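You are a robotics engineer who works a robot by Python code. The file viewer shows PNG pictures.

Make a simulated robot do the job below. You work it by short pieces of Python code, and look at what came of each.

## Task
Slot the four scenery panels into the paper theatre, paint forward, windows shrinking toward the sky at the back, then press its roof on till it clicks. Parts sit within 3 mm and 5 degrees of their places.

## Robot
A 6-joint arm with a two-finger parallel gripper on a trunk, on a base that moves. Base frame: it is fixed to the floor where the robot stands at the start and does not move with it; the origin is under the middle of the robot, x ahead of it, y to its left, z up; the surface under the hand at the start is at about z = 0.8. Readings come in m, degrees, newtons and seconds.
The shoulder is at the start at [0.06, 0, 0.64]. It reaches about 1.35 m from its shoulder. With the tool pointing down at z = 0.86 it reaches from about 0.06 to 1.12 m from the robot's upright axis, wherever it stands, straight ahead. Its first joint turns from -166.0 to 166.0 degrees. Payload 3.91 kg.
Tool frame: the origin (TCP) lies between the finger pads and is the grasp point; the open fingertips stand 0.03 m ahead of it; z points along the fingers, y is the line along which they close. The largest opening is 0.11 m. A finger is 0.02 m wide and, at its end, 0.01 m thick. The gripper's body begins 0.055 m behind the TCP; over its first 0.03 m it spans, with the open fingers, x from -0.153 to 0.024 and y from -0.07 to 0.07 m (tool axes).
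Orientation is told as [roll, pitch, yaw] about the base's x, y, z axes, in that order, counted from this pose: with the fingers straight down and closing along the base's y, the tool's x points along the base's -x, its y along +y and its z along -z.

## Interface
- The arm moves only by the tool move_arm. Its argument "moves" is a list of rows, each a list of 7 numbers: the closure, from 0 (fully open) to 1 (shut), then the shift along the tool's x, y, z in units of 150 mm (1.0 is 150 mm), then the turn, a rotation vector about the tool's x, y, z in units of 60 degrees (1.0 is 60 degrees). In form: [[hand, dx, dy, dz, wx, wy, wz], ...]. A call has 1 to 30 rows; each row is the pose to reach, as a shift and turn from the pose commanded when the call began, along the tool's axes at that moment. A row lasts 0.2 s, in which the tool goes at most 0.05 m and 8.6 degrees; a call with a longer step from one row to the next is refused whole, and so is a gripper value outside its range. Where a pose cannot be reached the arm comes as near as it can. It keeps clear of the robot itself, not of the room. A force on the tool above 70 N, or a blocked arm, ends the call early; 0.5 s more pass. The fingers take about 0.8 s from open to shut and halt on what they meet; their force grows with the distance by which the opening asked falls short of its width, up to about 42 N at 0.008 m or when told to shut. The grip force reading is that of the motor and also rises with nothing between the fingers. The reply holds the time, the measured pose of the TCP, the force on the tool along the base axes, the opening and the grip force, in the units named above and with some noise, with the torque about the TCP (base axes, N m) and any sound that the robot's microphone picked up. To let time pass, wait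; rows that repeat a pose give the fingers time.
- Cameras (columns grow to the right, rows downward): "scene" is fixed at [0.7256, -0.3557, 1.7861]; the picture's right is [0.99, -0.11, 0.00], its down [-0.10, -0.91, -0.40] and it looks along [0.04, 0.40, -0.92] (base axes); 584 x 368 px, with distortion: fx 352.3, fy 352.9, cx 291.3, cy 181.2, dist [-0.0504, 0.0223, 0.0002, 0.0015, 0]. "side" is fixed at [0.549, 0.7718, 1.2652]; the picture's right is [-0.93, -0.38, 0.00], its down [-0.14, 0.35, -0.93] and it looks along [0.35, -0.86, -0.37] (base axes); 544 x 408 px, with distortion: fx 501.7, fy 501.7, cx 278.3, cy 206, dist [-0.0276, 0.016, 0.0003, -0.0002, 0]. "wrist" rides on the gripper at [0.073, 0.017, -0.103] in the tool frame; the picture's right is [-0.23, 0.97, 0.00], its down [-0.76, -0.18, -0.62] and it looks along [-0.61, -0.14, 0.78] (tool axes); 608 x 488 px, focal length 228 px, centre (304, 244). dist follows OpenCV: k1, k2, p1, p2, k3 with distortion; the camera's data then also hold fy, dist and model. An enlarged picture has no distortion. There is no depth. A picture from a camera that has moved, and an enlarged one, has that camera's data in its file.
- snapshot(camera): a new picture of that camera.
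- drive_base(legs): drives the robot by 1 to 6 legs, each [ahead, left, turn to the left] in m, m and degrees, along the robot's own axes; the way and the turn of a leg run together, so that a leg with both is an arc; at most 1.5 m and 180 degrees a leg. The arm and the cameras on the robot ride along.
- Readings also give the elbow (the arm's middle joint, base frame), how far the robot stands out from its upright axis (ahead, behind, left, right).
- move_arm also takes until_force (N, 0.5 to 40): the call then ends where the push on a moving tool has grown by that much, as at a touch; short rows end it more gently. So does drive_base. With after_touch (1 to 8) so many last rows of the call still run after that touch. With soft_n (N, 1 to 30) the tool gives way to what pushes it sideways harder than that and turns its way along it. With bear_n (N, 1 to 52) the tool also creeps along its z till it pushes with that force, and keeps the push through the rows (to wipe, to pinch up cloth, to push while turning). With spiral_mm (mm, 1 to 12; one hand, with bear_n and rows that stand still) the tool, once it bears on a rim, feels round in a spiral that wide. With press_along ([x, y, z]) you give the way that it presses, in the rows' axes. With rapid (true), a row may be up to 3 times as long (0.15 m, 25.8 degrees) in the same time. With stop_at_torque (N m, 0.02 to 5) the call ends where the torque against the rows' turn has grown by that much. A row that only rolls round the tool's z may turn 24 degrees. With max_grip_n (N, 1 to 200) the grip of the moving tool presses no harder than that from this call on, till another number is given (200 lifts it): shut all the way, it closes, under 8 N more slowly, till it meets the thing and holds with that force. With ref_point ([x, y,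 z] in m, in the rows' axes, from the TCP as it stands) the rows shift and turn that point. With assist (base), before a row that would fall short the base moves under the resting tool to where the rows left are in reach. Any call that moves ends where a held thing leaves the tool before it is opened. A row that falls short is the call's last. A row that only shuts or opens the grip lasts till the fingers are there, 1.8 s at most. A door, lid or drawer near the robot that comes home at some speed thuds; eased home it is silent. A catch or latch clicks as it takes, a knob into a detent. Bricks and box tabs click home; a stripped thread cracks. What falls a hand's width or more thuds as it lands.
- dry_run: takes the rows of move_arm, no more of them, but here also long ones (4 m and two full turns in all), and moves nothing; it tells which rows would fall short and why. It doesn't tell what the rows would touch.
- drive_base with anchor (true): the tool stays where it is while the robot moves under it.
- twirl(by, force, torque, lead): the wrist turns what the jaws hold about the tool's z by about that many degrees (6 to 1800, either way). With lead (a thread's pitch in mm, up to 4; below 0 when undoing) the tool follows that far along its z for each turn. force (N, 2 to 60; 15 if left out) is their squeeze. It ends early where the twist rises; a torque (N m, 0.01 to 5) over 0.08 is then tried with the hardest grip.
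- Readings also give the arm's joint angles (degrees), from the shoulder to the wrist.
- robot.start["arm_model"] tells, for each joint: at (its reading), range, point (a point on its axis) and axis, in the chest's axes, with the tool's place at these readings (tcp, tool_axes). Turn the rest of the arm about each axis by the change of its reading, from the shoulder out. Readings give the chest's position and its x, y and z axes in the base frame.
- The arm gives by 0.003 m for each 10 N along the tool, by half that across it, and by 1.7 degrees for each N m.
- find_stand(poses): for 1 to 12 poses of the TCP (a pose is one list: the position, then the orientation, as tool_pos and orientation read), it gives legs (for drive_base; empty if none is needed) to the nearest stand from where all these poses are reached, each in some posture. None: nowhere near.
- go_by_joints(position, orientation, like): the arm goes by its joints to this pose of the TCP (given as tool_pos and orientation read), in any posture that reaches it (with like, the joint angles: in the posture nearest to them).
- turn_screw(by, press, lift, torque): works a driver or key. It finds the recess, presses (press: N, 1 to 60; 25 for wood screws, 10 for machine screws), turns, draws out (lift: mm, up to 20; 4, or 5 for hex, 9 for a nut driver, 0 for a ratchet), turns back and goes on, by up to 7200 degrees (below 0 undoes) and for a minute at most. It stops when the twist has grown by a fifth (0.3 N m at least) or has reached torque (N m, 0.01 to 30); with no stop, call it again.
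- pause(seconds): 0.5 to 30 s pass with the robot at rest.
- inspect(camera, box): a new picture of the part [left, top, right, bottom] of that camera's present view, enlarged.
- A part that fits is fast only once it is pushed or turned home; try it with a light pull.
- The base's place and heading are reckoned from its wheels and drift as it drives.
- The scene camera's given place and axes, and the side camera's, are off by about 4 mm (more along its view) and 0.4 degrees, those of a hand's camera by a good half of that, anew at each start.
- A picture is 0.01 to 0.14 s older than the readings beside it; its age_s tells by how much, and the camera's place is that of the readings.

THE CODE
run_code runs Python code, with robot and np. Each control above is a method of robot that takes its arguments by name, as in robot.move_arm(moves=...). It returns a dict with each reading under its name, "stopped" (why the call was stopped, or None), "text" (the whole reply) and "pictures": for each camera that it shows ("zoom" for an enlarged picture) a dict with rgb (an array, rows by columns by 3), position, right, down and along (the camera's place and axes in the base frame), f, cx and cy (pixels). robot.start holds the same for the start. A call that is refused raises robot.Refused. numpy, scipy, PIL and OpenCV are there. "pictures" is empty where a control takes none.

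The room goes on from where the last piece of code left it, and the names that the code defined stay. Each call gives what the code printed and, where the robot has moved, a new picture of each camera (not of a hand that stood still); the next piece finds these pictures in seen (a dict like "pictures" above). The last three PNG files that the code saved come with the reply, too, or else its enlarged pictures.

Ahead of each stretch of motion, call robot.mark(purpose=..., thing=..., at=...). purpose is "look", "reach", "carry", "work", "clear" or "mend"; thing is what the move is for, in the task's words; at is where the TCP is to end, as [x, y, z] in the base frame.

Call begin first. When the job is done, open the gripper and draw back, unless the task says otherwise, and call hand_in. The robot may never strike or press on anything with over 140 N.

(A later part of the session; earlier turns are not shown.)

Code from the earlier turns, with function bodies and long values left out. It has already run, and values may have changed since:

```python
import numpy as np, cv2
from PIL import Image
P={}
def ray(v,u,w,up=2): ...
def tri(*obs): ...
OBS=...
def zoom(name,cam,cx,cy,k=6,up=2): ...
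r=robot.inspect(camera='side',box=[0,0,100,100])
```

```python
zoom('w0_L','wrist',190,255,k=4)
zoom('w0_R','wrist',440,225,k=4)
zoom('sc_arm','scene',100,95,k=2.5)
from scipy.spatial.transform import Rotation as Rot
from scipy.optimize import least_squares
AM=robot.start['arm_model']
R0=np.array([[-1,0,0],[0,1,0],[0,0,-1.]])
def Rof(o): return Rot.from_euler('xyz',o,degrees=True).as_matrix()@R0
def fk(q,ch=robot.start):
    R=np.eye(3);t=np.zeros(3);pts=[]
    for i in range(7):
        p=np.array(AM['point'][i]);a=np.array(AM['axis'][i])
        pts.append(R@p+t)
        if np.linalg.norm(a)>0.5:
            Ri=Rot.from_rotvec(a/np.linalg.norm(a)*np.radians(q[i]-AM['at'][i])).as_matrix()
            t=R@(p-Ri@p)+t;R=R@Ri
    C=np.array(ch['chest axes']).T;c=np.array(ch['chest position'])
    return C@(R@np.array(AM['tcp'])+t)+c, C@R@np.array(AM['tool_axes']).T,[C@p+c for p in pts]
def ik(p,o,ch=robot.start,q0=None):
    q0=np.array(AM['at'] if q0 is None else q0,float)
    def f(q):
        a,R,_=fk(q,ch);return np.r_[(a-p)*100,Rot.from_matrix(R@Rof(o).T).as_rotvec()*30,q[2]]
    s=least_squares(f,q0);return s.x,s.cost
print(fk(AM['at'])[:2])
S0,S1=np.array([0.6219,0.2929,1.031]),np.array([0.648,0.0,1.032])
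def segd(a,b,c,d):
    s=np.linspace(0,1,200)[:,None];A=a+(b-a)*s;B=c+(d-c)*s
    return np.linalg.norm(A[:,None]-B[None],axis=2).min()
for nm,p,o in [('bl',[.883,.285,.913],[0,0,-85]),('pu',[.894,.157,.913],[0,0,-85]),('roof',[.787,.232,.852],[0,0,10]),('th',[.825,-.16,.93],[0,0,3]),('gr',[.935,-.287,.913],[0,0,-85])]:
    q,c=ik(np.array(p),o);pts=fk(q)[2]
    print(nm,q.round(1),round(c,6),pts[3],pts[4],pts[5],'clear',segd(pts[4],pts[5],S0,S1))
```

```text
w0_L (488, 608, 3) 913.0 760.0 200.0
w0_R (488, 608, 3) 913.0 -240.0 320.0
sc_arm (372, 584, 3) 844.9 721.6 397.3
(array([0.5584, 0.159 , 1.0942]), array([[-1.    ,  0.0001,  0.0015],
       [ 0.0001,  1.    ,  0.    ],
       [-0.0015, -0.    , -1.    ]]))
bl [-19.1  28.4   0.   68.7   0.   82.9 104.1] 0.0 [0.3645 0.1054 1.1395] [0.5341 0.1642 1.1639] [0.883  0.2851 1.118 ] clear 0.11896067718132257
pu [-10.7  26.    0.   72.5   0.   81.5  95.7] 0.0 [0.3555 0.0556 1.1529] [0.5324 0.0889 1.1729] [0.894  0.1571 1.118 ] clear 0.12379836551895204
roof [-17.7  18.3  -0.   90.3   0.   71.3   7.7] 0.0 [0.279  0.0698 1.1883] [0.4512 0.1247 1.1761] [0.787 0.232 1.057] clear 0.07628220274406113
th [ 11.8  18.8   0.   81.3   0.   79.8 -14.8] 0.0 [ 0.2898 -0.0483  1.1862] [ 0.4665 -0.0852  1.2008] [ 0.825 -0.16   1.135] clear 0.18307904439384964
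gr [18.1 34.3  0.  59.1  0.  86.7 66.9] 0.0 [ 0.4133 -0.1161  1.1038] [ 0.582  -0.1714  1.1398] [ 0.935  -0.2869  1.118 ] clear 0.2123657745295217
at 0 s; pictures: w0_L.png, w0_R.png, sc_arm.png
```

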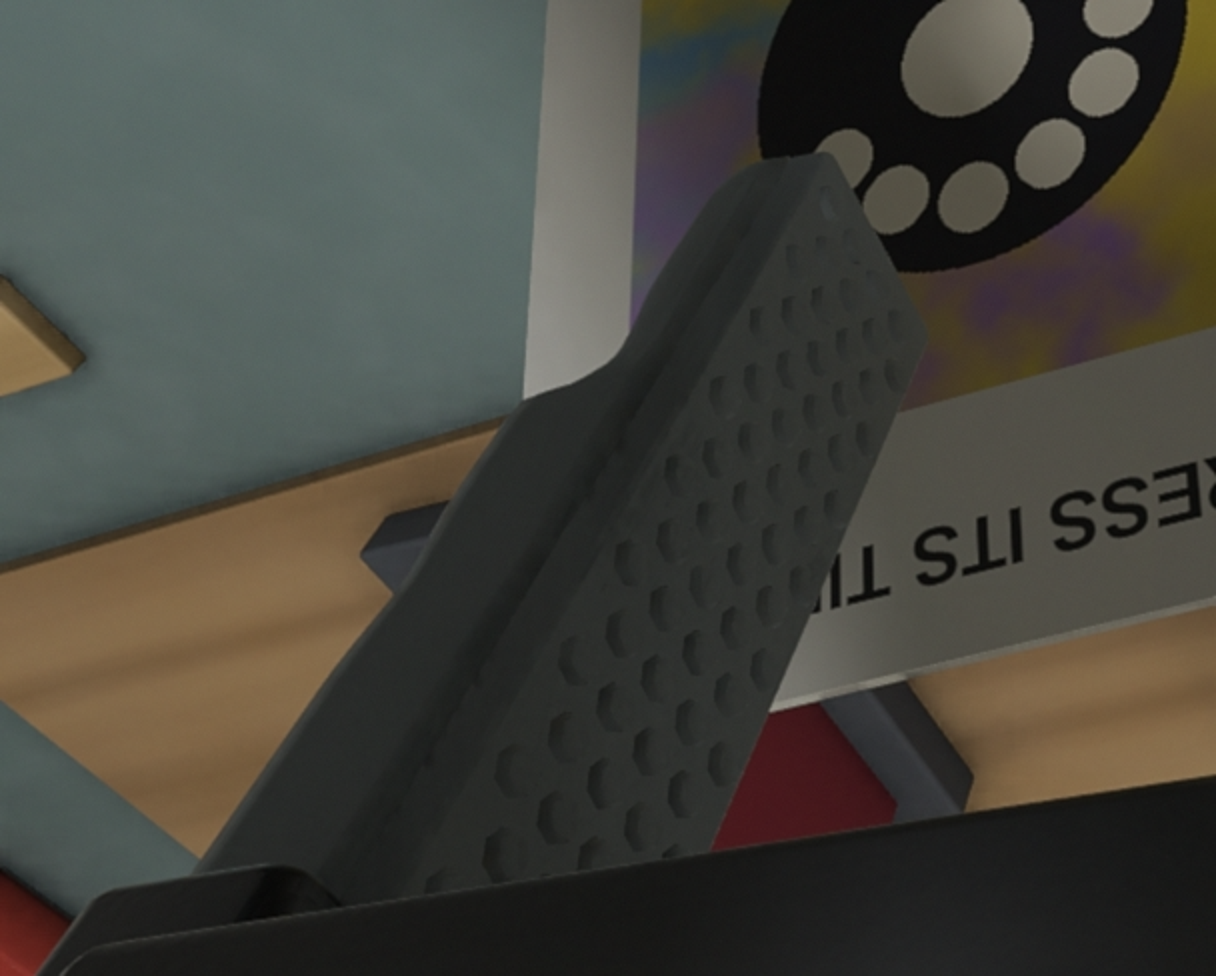

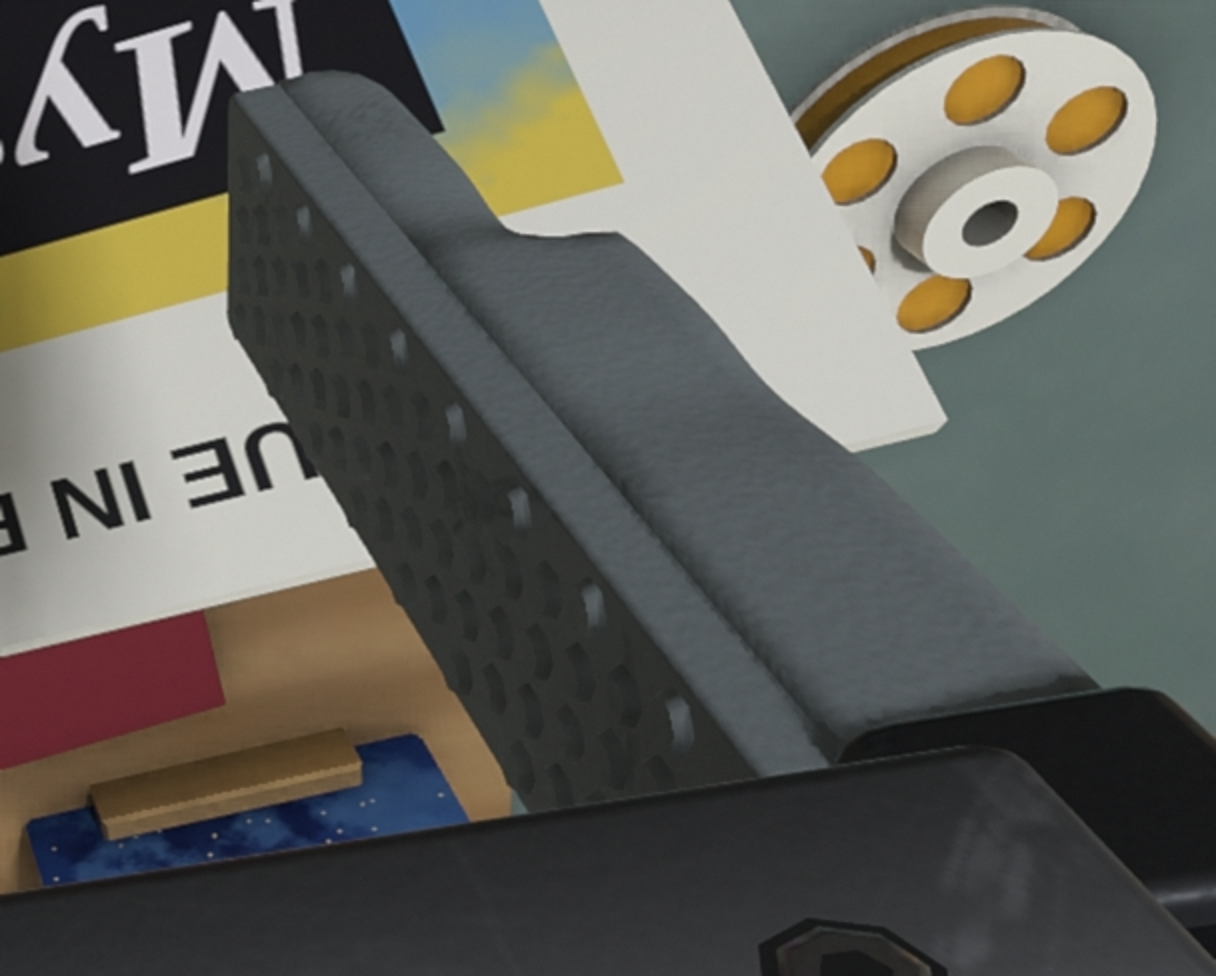

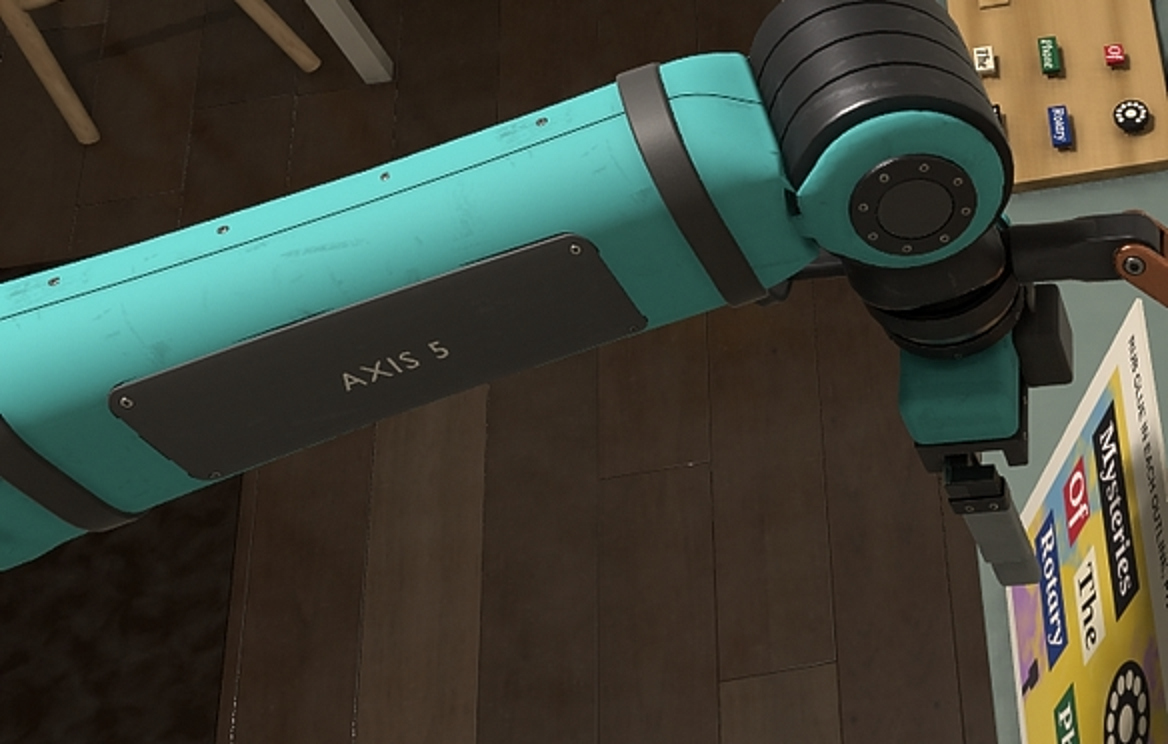

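```python
for i in range(3):
    r=robot.snapshot(camera='wrist');v=r['pictures']['wrist'];print(v['position'],v['right'],v['down'],v['along'],r.keys())
def onz(n,u,w,z,up=2):
    o,d=ray(P[n],u,w,up);return o+d*(z-o[2])/d[2]
def proj(v,p,up=1):
    d=np.asarray(p)-v['position'];z=d@v['along']
    return np.stack([(d@v['right'])/z*v['f']+v['cx'],(d@v['down'])/z*v['f']+v['cy']],-1)*up
def ortho(v,c,yaw,z,w,h,s=8000):
    a=np.radians(yaw);ex=np.array([np.cos(a),np.sin(a),0]);ey=np.array([-np.sin(a),np.cos(a),0])
    X,Y=np.meshgrid((np.arange(int(w*s))+.5)/s-w/2,h/2-(np.arange(int(h*s))+.5)/s)
    p=np.array([c[0],c[1],z])+X[...,None]*ex+Y[...,None]*ey
    uv=(proj(v,p)-.5).astype(np.float32)
    return cv2.remap(v['rgb'],uv[...,0],uv[...,1],cv2.INTER_CUBIC)
C=np.array([onz(*OBS[k][0],0.9146) for k in ['th_mp','th_pp','th_pm','th_mm']]);print(C,C.mean(0))
e=(C[1]-C[0]+C[2]-C[3]);yaw=np.degrees(np.arctan2(e[1],e[0]));print(yaw)
im=ortho(P['sc_th'],C.mean(0),yaw,0.9146,.14,.1,10000)
Image.fromarray(np.clip(im*1.7,0,255).astype(np.uint8)).save('o1.png')
print(onz('sc_gr',689,629.5,0.8968))
```

```text
[0.4882 0.1756 1.1936] [ 0.2282  0.9736 -0.0001] [ 0.7618 -0.1784  0.6228] [ 0.6064 -0.1422 -0.7823] dict_keys(['stopped', 'text', 'taken', 'pictures'])
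[0.4882 0.1756 1.1936] [ 0.2282  0.9736 -0.0001] [ 0.7618 -0.1784  0.6228] [ 0.6064 -0.1422 -0.7823] dict_keys(['stopped', 'text', 'taken', 'pictures'])
[0.4882 0.1756 1.1936] [ 0.2282  0.9736 -0.0001] [ 0.7618 -0.1784  0.6228] [ 0.6064 -0.1422 -0.7823] dict_keys(['stopped', 'text', 'taken', 'pictures'])
[[ 0.7621 -0.1227  0.9146]
 [ 0.8844 -0.1169  0.9146]
 [ 0.8883 -0.1933  0.9146]
 [ 0.7657 -0.1994  0.9146]] [ 0.8251 -0.1581  0.9146]
2.8095044857298537
[ 0.9387 -0.342   0.8968]
at 0 s; pictures: o1.png
```

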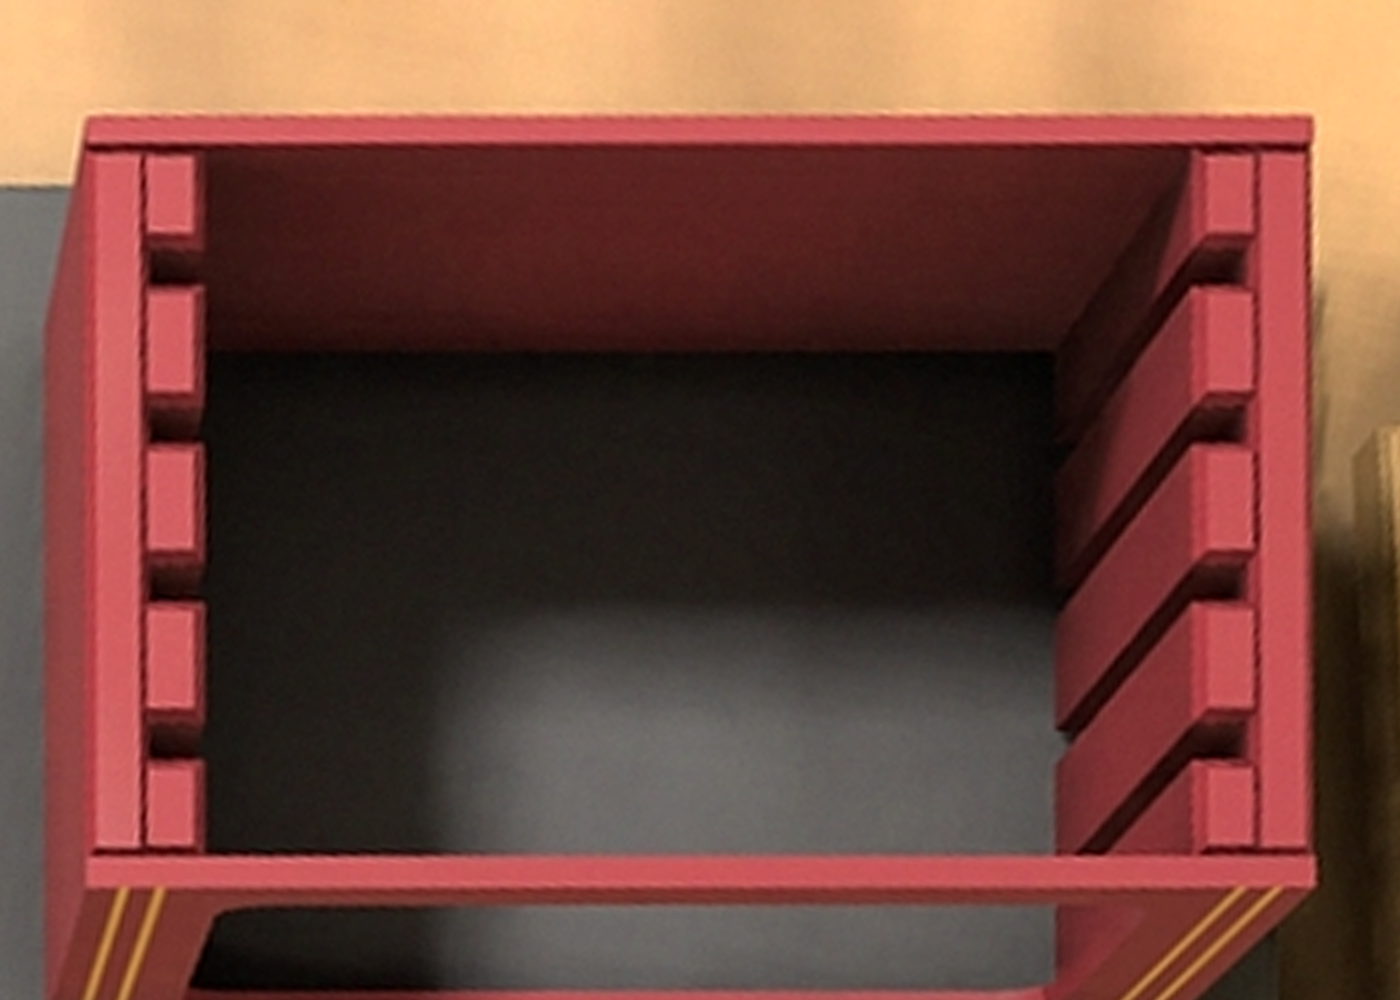

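```python
print('wall',onz('sc_gr',1000,10,0.8),onz('sc_bl',868,10,0.8))
from scipy.interpolate import CubicSpline
from scipy.special import comb
class St: pass
S=St();S.p=np.array([0.5615,0.159,1.091]);S.R=Rof([0,0,0]);S.h=0.0
LOG=[]
def rows_of(poses):
    out=[]
    for h,p,R in poses:
        out.append([float(h),*(S.R.T@(p-S.p)/0.15).tolist(),*(np.degrees(Rot.from_matrix(S.R.T@R).as_rotvec())/60).tolist()])
    return out
def run(poses,**kw):
    r=robot.move_arm(moves=rows_of(poses),**kw);LOG.append(r)
    S.h=poses[-1][0]
    if r['stopped']: S.p=np.array(r['tool_pos']);S.R=poses[-1][2]
    else: S.p=np.array(poses[-1][1]);S.R=poses[-1][2]
    print('cmd',S.p,'|',r['stopped'],{k:r[k] for k in ['time','tool_pos','orientation','wrist_force','moment','finger_gap','finger_force']},[l for l in r['text'].split('\n') if 'sound' in l or 'click' in l or 'thud' in l or 'mean' in l])
    return r
def curve(ctrl,R1,h1=None,v=0.042,w=7.8,rot=(0,1),grip=(0,1),nmin=2):
    ctrl=np.array([S.p]+list(ctrl),float);n=len(ctrl)-1;t=np.linspace(0,1,600)
    B=sum(comb(n,i)*(t**i*(1-t)**(n-i))[:,None]*ctrl[i] for i in range(n+1))
    L=np.r_[0,np.cumsum(np.linalg.norm(np.diff(B,axis=0),axis=1))];s=L/max(L[-1],1e-9) if L[-1]>1e-6 else t
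    rv=Rot.from_matrix(R1@S.R.T).as_rotvec();h1=S.h if h1 is None else h1
    def ramp(a):
        x=np.clip((s-a[0])/(a[1]-a[0]),0,1);return .5*x+.5*x*x*(3-2*x)
    fr,fg=ramp(rot),ramp(grip)
    cost=np.r_[0,np.cumsum(np.maximum(np.diff(L)/v,np.diff(fr)*np.degrees(np.linalg.norm(rv))/w)+1e-9)]
    N=nmin
    while True:
        k=np.arange(N);wt=np.minimum(1,np.minimum(k+1,N-k)/3.)
        if wt.sum()>=cost[-1]:break
        N+=1
    u=np.interp(np.cumsum(wt)/wt.sum()*cost[-1],cost,t)
    return [(S.h+(h1-S.h)*np.interp(x,t,fg),np.array([np.interp(x,t,B[:,j]) for j in range(3)]),Rot.from_rotvec(rv*np.interp(x,t,fr)).as_matrix()@S.R) for x in u]
tgt=[0.883,0.285,0.95]
ps=curve([[0.76,0.22,1.13],[0.883,0.285,1.09],tgt],Rof([0,0,-84.8]),0.75,rot=(0,.85),grip=(0,.8))
for h,p,R in ps: print(round(h,2),p)
print(robot.dry_run(moves=rows_of(ps))['text'])
robot.mark(purpose='reach',thing='sky scenery panel (blue)',at=tgt)
r=run(ps);print(r['text'])
v=r['pictures']['wrist'];print({a:b for a,b in v.items() if a!='rgb'})
```

```text
wall [ 1.063  -0.2144  0.8   ] [0.9993 0.4367 0.8   ]
0.02 [0.5744 0.163  1.0934]
0.06 [0.6004 0.1713 1.0978]
0.13 [0.635  0.1828 1.1022]
0.21 [0.6644 0.1931 1.1044]
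0.28 [0.6912 0.2028 1.1051]
0.35 [0.7166 0.2124 1.1043]
0.42 [0.7414 0.222  1.1018]
0.5 [0.7659 0.232  1.0973]
0.57 [0.7907 0.2423 1.0899]
0.63 [0.8159 0.2532 1.0784]
0.7 [0.8415 0.2648 1.0596]
0.75 [0.8651 0.276  1.0291]
0.75 [0.879  0.2829 0.991 ]
0.75 [0.8826 0.2848 0.9638]
0.75 [0.883 0.285 0.95 ]
every row is in reach
cmd [0.883 0.285 0.95 ] | None {'time': 4.2, 'tool_pos': [0.8824, 0.2845, 0.9538], 'orientation': [0.0, 0.0, -84.8], 'wrist_force': [0.9, -0.1, 0.1], 'moment': [0.02, 0.01, -0.01], 'finger_gap': 0.027, 'finger_force': 0.1} []
time: 4.2
tool_pos: [0.8824, 0.2845, 0.9538]
orientation: [0.0, 0.0, -84.8]
wrist_force: [0.9, -0.1, 0.1]
moment: [0.02, 0.01, -0.01]
finger_gap: 0.027
finger_force: 0.1
joint angles: [-19.1, 27.6, 0.0, 65.2, -0.1, 86.9, 103.9]
elbow: [0.3593, 0.1022, 1.1422]
joints allow a turn about the tool's z of: [60.0, -270.0]
robot x, y, heading: [0.0007, -0.0035, -0.0]
stands out: [0.941, 0.305, 0.387, 0.305]
chest position: [0.0633, 0.0008, 0.639]
chest axes: [[1.0, 0.0, -0.0049], [0.0, 1.0, -0.0014], [0.0049, 0.0014, 1.0]]
Traceback (most recent call last):
  File "code10", line 41, in <module>
    v=r['pictures']['wrist'];print({a:b for a,b in v.items() if a!='rgb'})
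      ~~~~~~~~~~~~~^^^^^^^^^
KeyError: 'wrist'
at 4 s; pictures: scene, wrist, side
```

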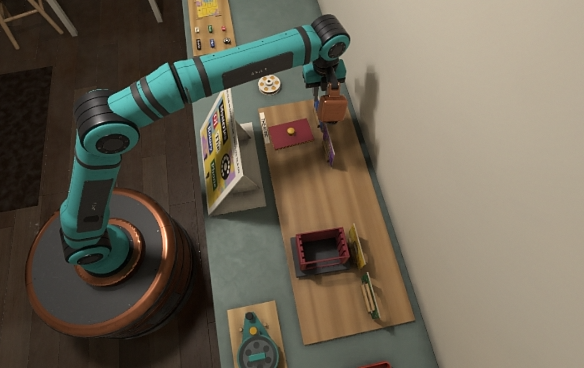

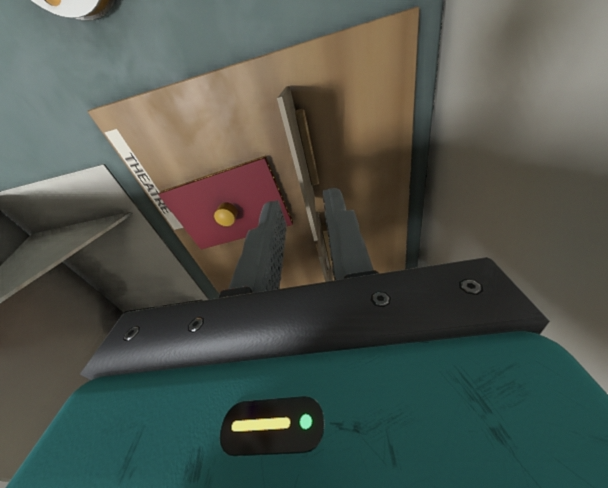

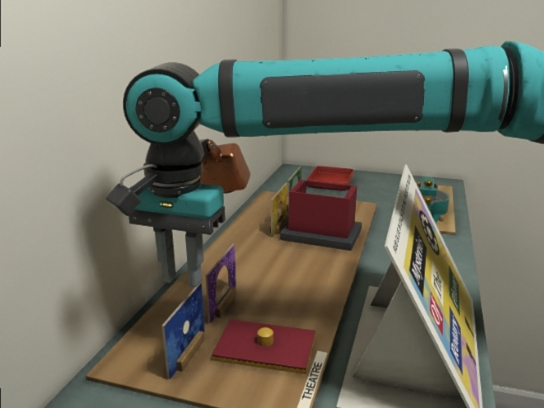

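```python
v=seen['wrist'];print({a:b for a,b in v.items() if a!='rgb'});P['w1']=v
print(S.R.T@(v['position']-np.array(r['tool_pos'])),S.R.T@v['right'],S.R.T@v['down'],S.R.T@v['along'])
v=robot.start['pictures']['wrist'];P['w0']=v;print(R0.T@(v['position']-np.array(robot.start['tool_pos'])),R0.T@v['right'],R0.T@v['down'],R0.T@v['along'])
zoom('w1_a','wrist',300,165,k=2.8)
zoom('w1_ro','wrist',220,200,k=3.6)
zoom('si1_f','side',183,275,k=4)
```

```text
{'position': array([0.8917, 0.3607, 1.0548]), 'right': array([ 0.9906, -0.1366, -0.0002]), 'down': array([-0.1063, -0.7729,  0.6256]), 'along': array([-0.0857, -0.6197, -0.7802]), 'f': 228.3, 'cx': 304.0, 'cy': 244.0, 'age_s': 0.041}
[ 0.075   0.0162 -0.101 ] [-0.2258  0.9741  0.0002] [-0.7601 -0.1759 -0.6256] [-0.6094 -0.1415  0.7802]
[ 0.0738  0.016  -0.1015] [-0.2282  0.9736  0.0001] [-0.7618 -0.1784 -0.6228] [-0.6064 -0.1422  0.7823]
w1_a (488, 608, 3) 639.6 313.8 465.3
w1_ro (488, 608, 3) 819.1 603.6 401.9
si1_f (410, 544, 3) 1998.7 652.8 -71.1
at 4 s; pictures: w1_a.png, w1_ro.png, si1_f.png
```

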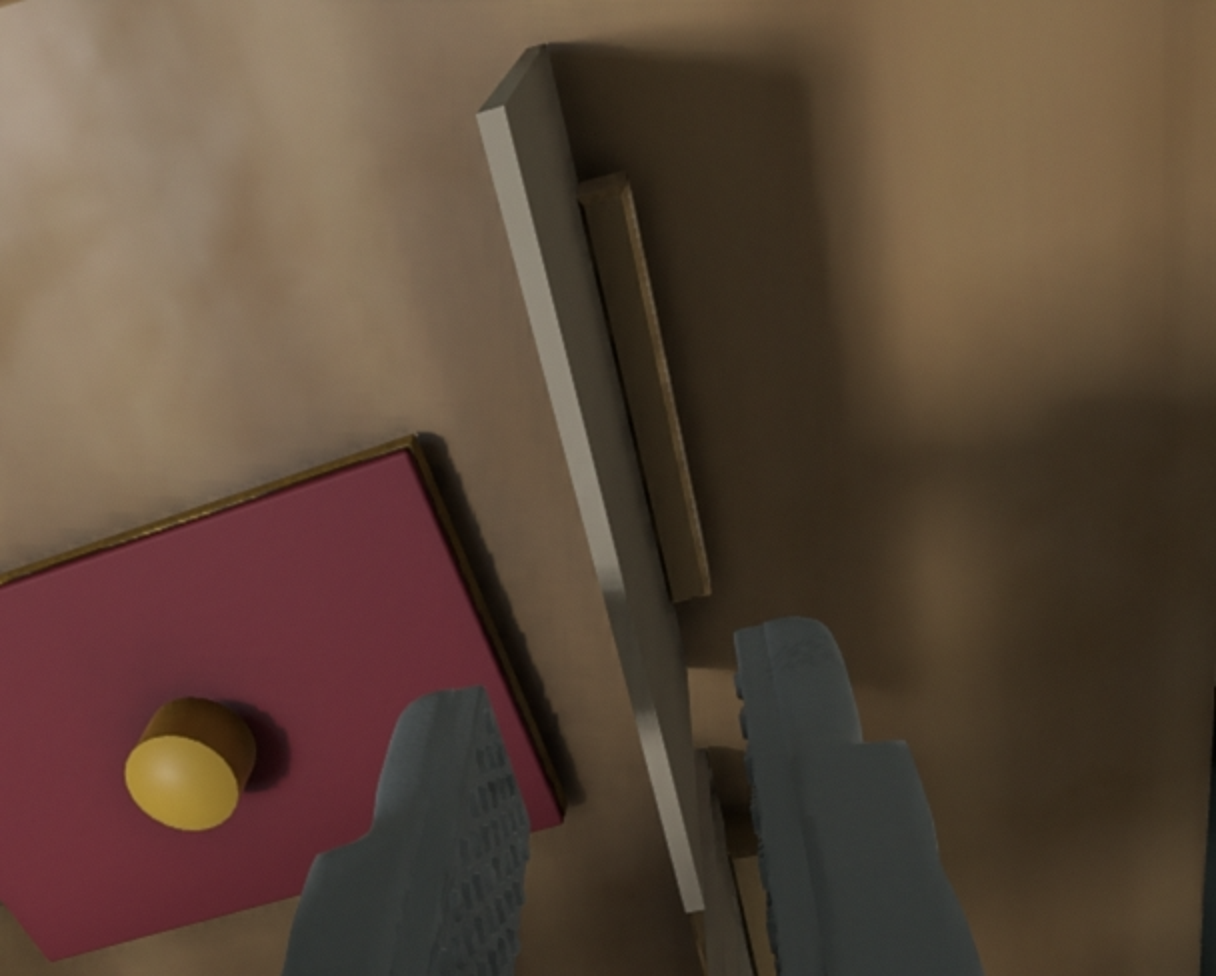

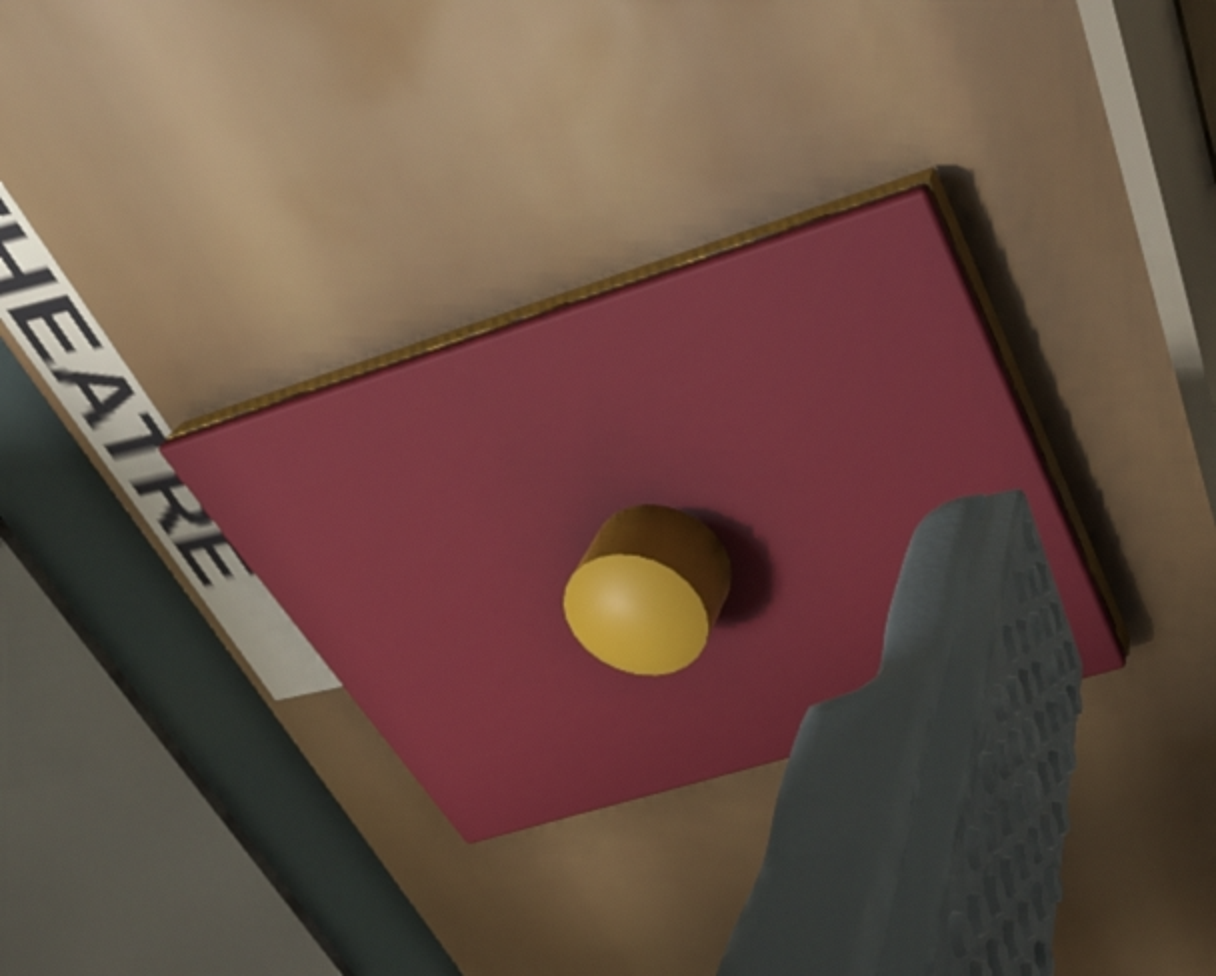

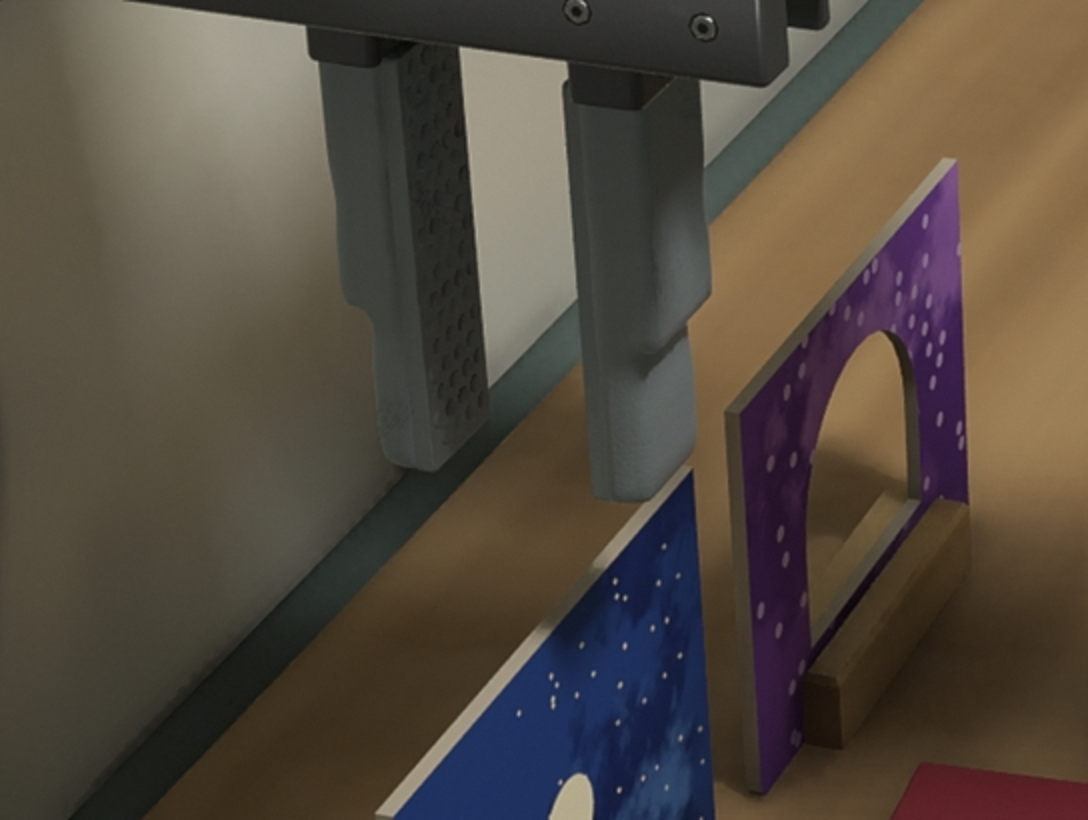

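```python
zoom('si1_s','side',175,228,k=5)
zoom('w1_sl','wrist',165,325,k=5)
zoom('w1_sr','wrist',425,295,k=5)
```

```text
si1_s (410, 544, 3) 2493.1 788.9 95.2
w1_sl (488, 608, 3) 1136.7 996.2 -159.3
w1_sr (488, 608, 3) 1136.7 -298.5 -10.0
at 4 s; pictures: si1_s.png, w1_sl.png, w1_sr.png
```

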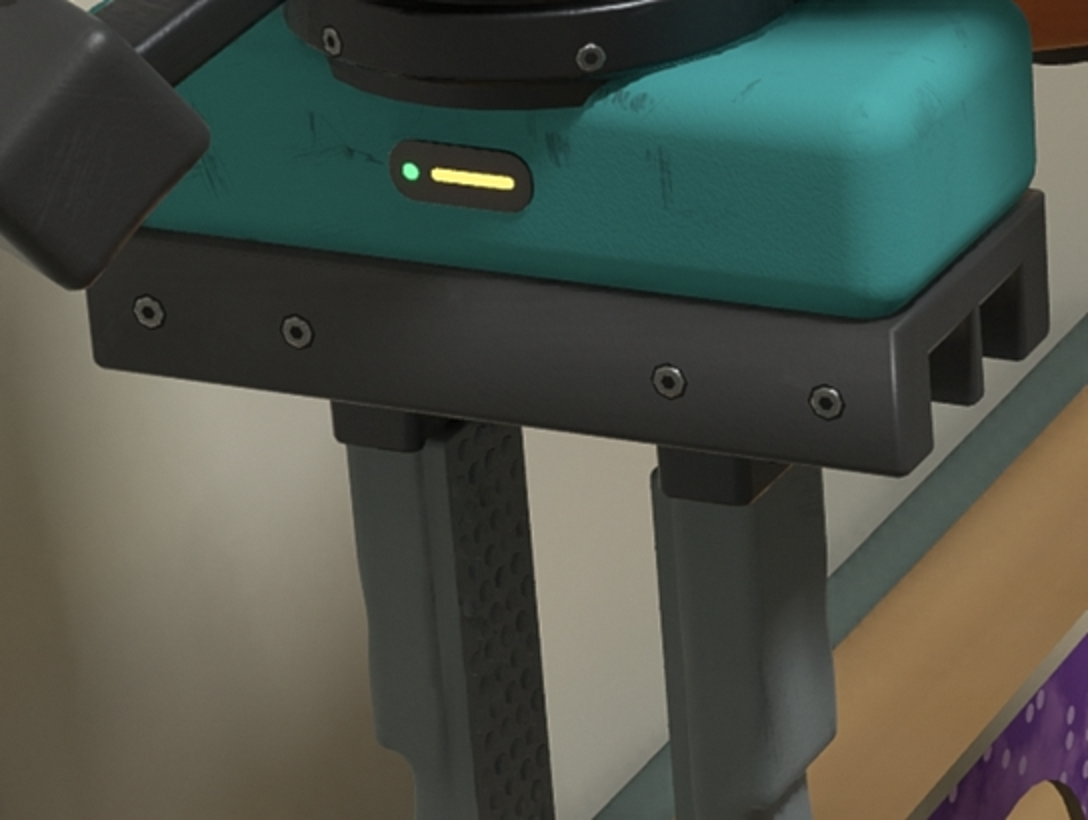

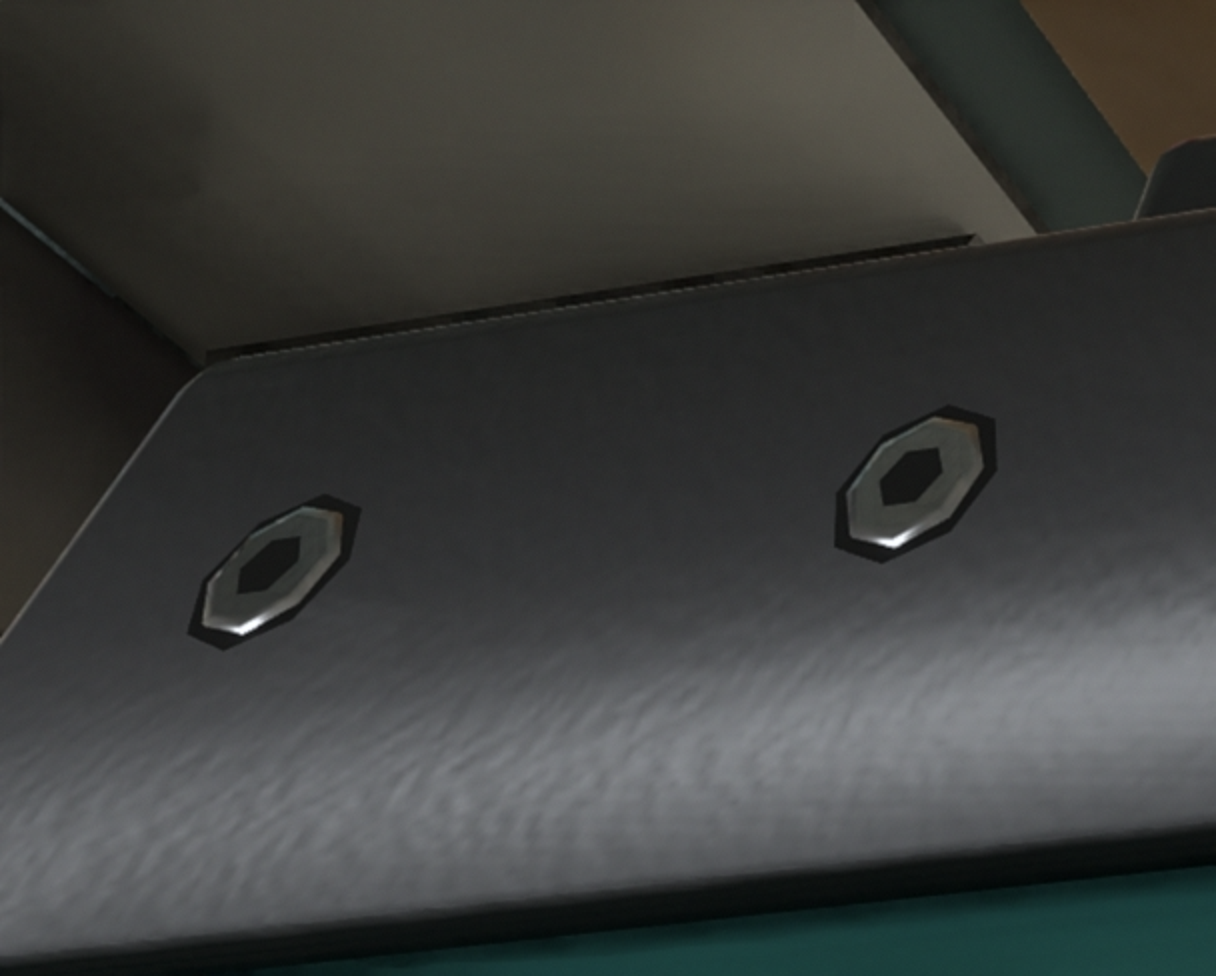

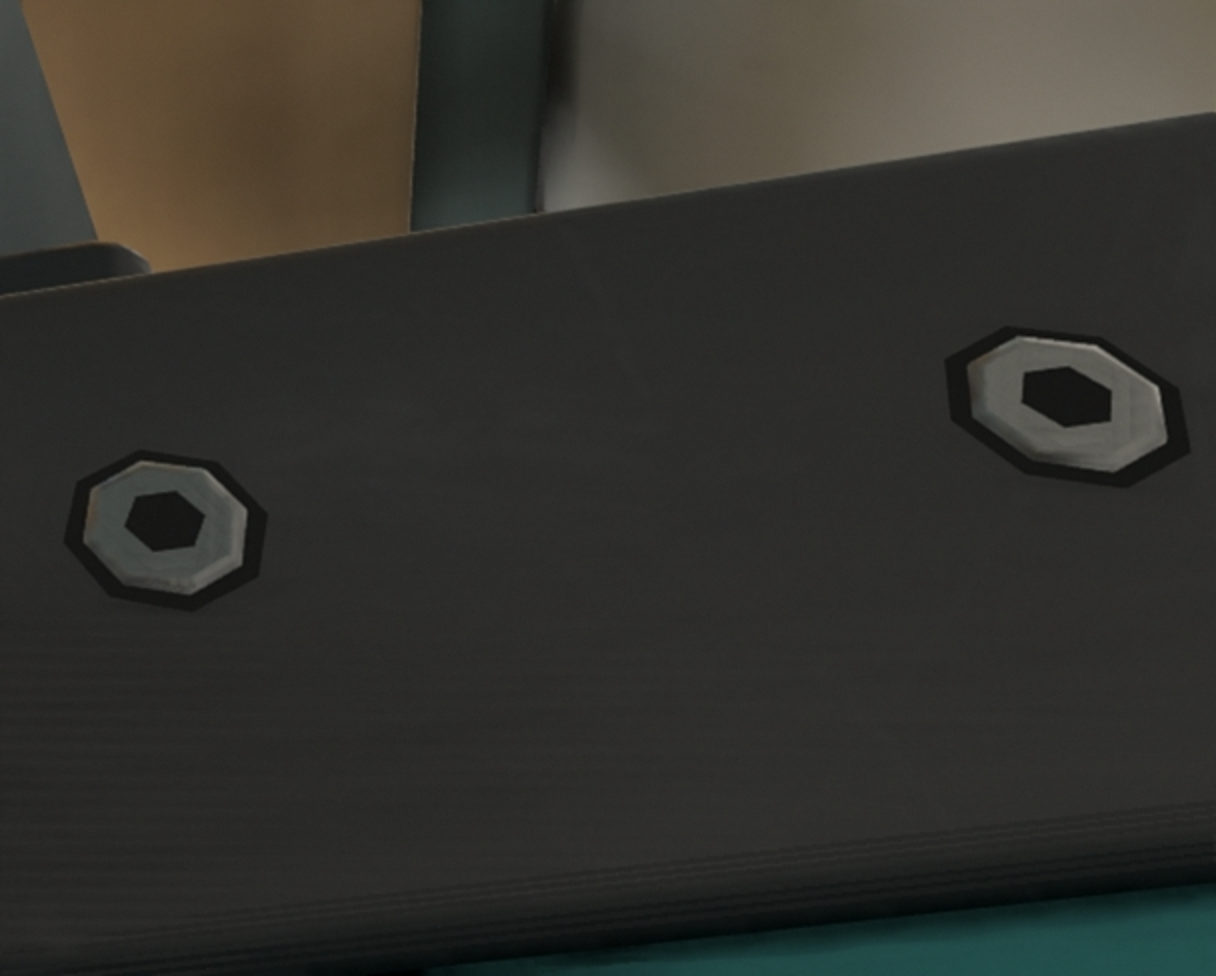

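```python
def orth(M):
    U,_,V=np.linalg.svd(M);return U@V
HE_R=orth(np.array([[-0.227,0.974,0],[-0.761,-0.177,-0.624],[-0.608,-0.142,0.781]]).T);HE_p=np.array([0.073,0.017,-0.103])
def camR(v): return orth(np.array([v['right'],v['down'],v['along']]).T)
def toolfromcam(v):
    R=camR(v)@HE_R.T;return v['position']-R@HE_p,R
VIEW={0:toolfromcam(P['w0']),1:toolfromcam(P['w1_a'])}
print(VIEW[0][0],VIEW[1][0])
OBS['bl_p'].append(('w1_a',490.5,109));OBS['bl_m'].append(('w1_a',695.5,911))
OBS['blb_pp']=[('w1_a',548,44),('si_bl',397,793)]
for k,u in dict(ro_pp=(921,192),ro_mp=(162,449),ro_mm=(470,843),ro_pm=(1124,665),knob=(636,615)).items(): OBS[k].append(('w1_ro',*u))
OBS['board_pp']=[('w1',2*419,2*9),('sc_bl',853,176)]
OBS['board_mp']=[('w1',2*88.5,2*111),('sc_ro',189,69)]
OBS['blb_p'].append(('w0_R',418,734))
OBS['blb_m']=[('w0_R',27,823),('sc_bl',589,625)]
OBS['sign_p']=[('sc_sign',615,173),('si_sign',322,490),('w0_R',944,425)]
OBS['lab_mm']=[('w1_ro',276,700),('sc_ro',279,486),('si_ro',1037,463)]
SIG={'board_pp':2,'board_mp':2,'sign_p':4,'board_pm':3,'knob':3}
# gripper features: name,(pic,u,v),sigma px
GOBS=[('s0','w1_sl',269,564,1.5),('s1','w1_sl',911,476,1.5),('s2','w1_sr',165,521,1.5),('s3','w1_sr',1067,396,1.5),
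('s3','si1_s',148,312,1),('s2','si1_s',296,331,1),('s1','si1_s',668,381,1),('s0','si1_s',826,402,1),
((1,-.055),'w0_L',826,152,5),((1,.055),'w0_R',232,97,5),((-1,-.055),'w0_L',928,335,7),((-1,.055),'w0_R',229,322,7),
((1,-.0136),'w1_a',483,687,4),((1,.0136),'w1_a',735,631,4),((-1,-.0136),'w1_a',529,822,6),
((1,.0136),'si1_f',434,472,4),((1,-.0136),'si1_f',594,497,4),((-1,.0136),'si1_f',489,417,4)]
import re
def viewid(n):
    m=re.match(r'[a-z]+(\d+)',n);return int(m.group(1)) if m else 0
LEVEL=[['th_mp','th_pp','th_pm','th_mm'],['ye_p','ye_m','gr_p','pu_p','pu_m','bl_p','bl_m'],['ro_mp','ro_pp','ro_pm','ro_mm'],['board_pp','board_mp','board_pm','blb_p','blb_m','blb_pp','pub_p']]
EXTRA=[]
def BA(verbose=True):
    ks=list(OBS);vs=list(VIEW)
    x0=np.r_[np.zeros(18+6*len(vs)),[24,28,50,-63,9.5,29.5,0],np.concatenate([tri(*OBS[k])[0]*1000 for k in ks])]
    def dR(a): return Rot.from_rotvec(np.radians(a)).as_matrix()
    base={'sc':(P['sc_th']['position'],camR(P['sc_th'])),'si':(P['si_th']['position'],camR(P['si_th']))}
    def unpack(x):
        M=St();M.c={}
        for i,c in enumerate(['sc','si']):
            p,R=base[c];M.c[c]=(p+R@x[6*i:6*i+3]/1000,R@dR(x[6*i+3:6*i+6]))
        M.he=(HE_p+x[12:15]/1000,HE_R@dR(x[15:18]));M.T={}
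        for i,k in enumerate(vs):
            a=x[18+6*i:24+6*i];M.T[k]=(VIEW[k][0]+a[:3]/1000,dR(a[3:])@VIEW[k][1])
        j=18+6*len(vs);M.g=x[j:j+7]/1000;M.X=dict(zip(ks,x[j+7:].reshape(-1,3)/1000));return M
    def res(x,rep=None):
        M=unpack(x);r=[x[:18]/np.array([3,3,6,.3,.3,.3]*2+[2,2,2,.2,.2,.2]),x[18:18+6*len(vs)]/np.array([1,1,1,.12,.12,.12]*len(vs))]
        g=M.g;r.append([(g[0]-.024)/.001,(g[4]-.0095)/.0005,(g[5]-.0295)/.0007,g[6]/.0005])
        for k in ks:
            for n,u,w in OBS[k]:
                e=pj(M,n,M.X[k])-[u,w];r.append(e/SIG.get(k,1.5))
                if rep is not None:rep.append((k,n,e))
        for k,n,u,w,s in GOBS:
            q={'s0':[g[0],-g[2],g[3]],'s1':[g[0],-g[1],g[3]],'s2':[g[0],g[1],g[3]],'s3':[g[0],g[2],g[3]]}[k] if isinstance(k,str) else [k[0]*g[4],k[1]+np.sign(k[1])*g[6],g[5]]
            p,R=M.T[viewid(n)];e=pj(M,n,p+R@q)-[u,w];r.append(e/s)
            if rep is not None:rep.append((k,n,e))
        for L in LEVEL:
            z=np.array([M.X[k][2] for k in L]);r.append((z-z.mean())/.0004)
        for f in EXTRA:r.append(f(M))
        return np.concatenate(r)
    s=least_squares(res,x0,loss='soft_l1',f_scale=2);rep=[];res(s.x,rep);M=unpack(s.x)
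    if verbose:
        print('cost',s.cost,len(s.fun)-len(x0));print(s.x[:18+6*len(vs)].reshape(-1,6).round(2),M.g)
        print([(k,n,e.round(1).tolist()) for k,n,e in rep if np.abs(e).max()>3])
    return M
def campose(M,n):
    if n[0]=='w':
        p,R=M.T[viewid(n)] if viewid(n) in M.T else toolfromcam(P[n]);return p+R@M.he[0],R@M.he[1]
    return M.c[n[:2]]
def pj(M,n,X):
    p,R=campose(M,n);d=(np.asarray(X)-p)@R;v=P[n];return 2*(d[...,:2]/d[...,2:]*v['f']+[v['cx'],v['cy']])
M=BA()
for k in M.X:print(k,M.X[k])
p,R=M.T[1];print(p,[R.T@(M.X[k]-p) for k in ['bl_p','bl_m','blb_pp','blb_p']],np.linalg.norm(M.X['bl_p']-M.X['bl_m']))
```

```text
[0.561  0.1586 1.0905] [0.8814 0.2863 0.9519]
cost 127.71367809684301 101
[[-0.15  1.95 -1.64  0.27 -0.11 -0.12]
 [ 0.7   2.5   0.37 -0.08 -0.02 -0.2 ]
 [-0.87  0.13  2.36  0.06 -0.05 -0.15]
 [ 0.14  0.83  0.04  0.03 -0.02  0.07]
 [ 0.01 -0.64  0.24  0.06  0.04 -0.06]] [ 0.0236  0.0251  0.0458 -0.065   0.0095  0.0291  0.0008]
[('ro_mp', 'sc_ro', [-1.6, 3.4]), ('lab_mm', 'sc_ro', [7.8, -11.2]), ('lab_mm', 'si_ro', [68.2, 0.3]), ((1, -0.055), 'w0_L', [4.1, -0.6])]
th_mp [ 0.761  -0.1198  0.9121]
th_pp [ 0.8838 -0.1135  0.9118]
th_pm [ 0.8879 -0.1903  0.912 ]
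th_mm [ 0.7649 -0.1969  0.9121]
thb_mm [ 0.7649 -0.1973  0.8264]
ye_p [ 0.9168 -0.1017  0.8929]
ye_m [ 0.9271 -0.2104  0.893 ]
gr_p [ 0.929  -0.2305  0.8931]
pu_p [0.887  0.2156 0.8927]
pu_m [0.8973 0.1066 0.893 ]
bl_p [0.8748 0.3447 0.8927]
bl_m [0.8853 0.2354 0.893 ]
blb_p [0.8739 0.3434 0.8085]
pub_p [0.8859 0.2147 0.8089]
ro_mp [0.713  0.2659 0.8181]
ro_pp [0.8411 0.2888 0.8186]
ro_pm [0.8559 0.2059 0.8186]
ro_mm [0.7277 0.1829 0.8185]
knob [0.7845 0.2362 0.835 ]
board_pm [ 1.0496 -0.3535  0.8084]
blb_pp [0.8765 0.3444 0.8089]
board_pp [0.981  0.3779 0.8085]
board_mp [0.6853 0.3504 0.8085]
blb_m [0.8846 0.2358 0.8087]
sign_p [0.6198 0.297  1.0293]
lab_mm [0.7028 0.2144 0.8117]
[0.8815 0.2856 0.9522] [array([ 0.0595, -0.0012,  0.0594]), array([-0.0503, -0.0006,  0.0593]), array([0.0591, 0.0006, 0.1433]), array([ 0.0583, -0.0021,  0.1437])] 0.10979329337331704
at 4 s; pictures: none, as the robot has not moved
```

```python
del OBS['lab_mm']
M=BA()
p,R=M.T[1];a,b=[R.T@(M.X[k]-p) for k in ['bl_p','bl_m']];print(a,b,np.linalg.norm(a-b))
def grasp_from(a,b,name,ztop=0.0212):
    c=(a+b)/2;ang=np.arctan2(a[1]-b[1],a[0]-b[0])
    tgt=S.p+S.R@(c-[0,0,ztop]);Rn=S.R@Rot.from_rotvec([0,0,ang]).as_matrix()
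    print('shift',c-[0,0,ztop],'turn',np.degrees(ang))
    robot.mark(purpose='reach',thing=name,at=tgt.tolist())
    ps=curve([tgt+[0,0,.025],tgt+[0,0,.015],tgt],Rn,0.86,v=0.018,rot=(0,.6))
    ps+=[(0.93,tgt,Rn),(1.0,tgt,Rn)]
    return run(ps,max_grip_n=28)
r=grasp_from(a,b,'sky scenery panel (blue)')
zoom('w2_a','wrist',300,170,k=2.0)
zoom('si2_f','side',183,315,k=4)
print(toolfromcam(P['w2_a'])[0])
```

```text
cost 19.133173856660484 98
[[ 0.3   2.4  -2.77  0.28 -0.13 -0.17]
 [ 0.49  3.1   1.12 -0.03 -0.02 -0.2 ]
 [-0.87  0.12  2.49  0.04 -0.05 -0.15]
 [ 0.13  0.83  0.06  0.03 -0.01  0.07]
 [-0.05 -0.59  0.26  0.04  0.05 -0.07]] [ 0.0236  0.0251  0.0458 -0.0649  0.0095  0.0291  0.0008]
[((1, -0.055), 'w0_L', [3.9, -0.5])]
[ 0.0594 -0.0012  0.0593] [-0.0504 -0.0006  0.0592] 0.10975132476741971
shift [ 0.0045 -0.0009  0.0381] turn -0.30305752965262645
cmd [0.8817 0.2894 0.9119] | None {'time': 6.6, 'tool_pos': [0.8802, 0.2901, 0.9143], 'orientation': [-0.3, -0.2, -84.8], 'wrist_force': [1.2, -0.7, 0.8], 'moment': [0.02, -0.03, 0.0], 'finger_gap': 0.0019, 'finger_force': 40.4} ['mean force: [0.09, -0.09, 0.17]']
w2_a (488, 608, 3) 456.5 312.0 392.0
si2_f (410, 544, 3) 1996.3 652.6 -230.6
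[0.881  0.29   0.9136]
at 7 s; pictures: scene, wrist, side, w2_a.png, si2_f.png
```

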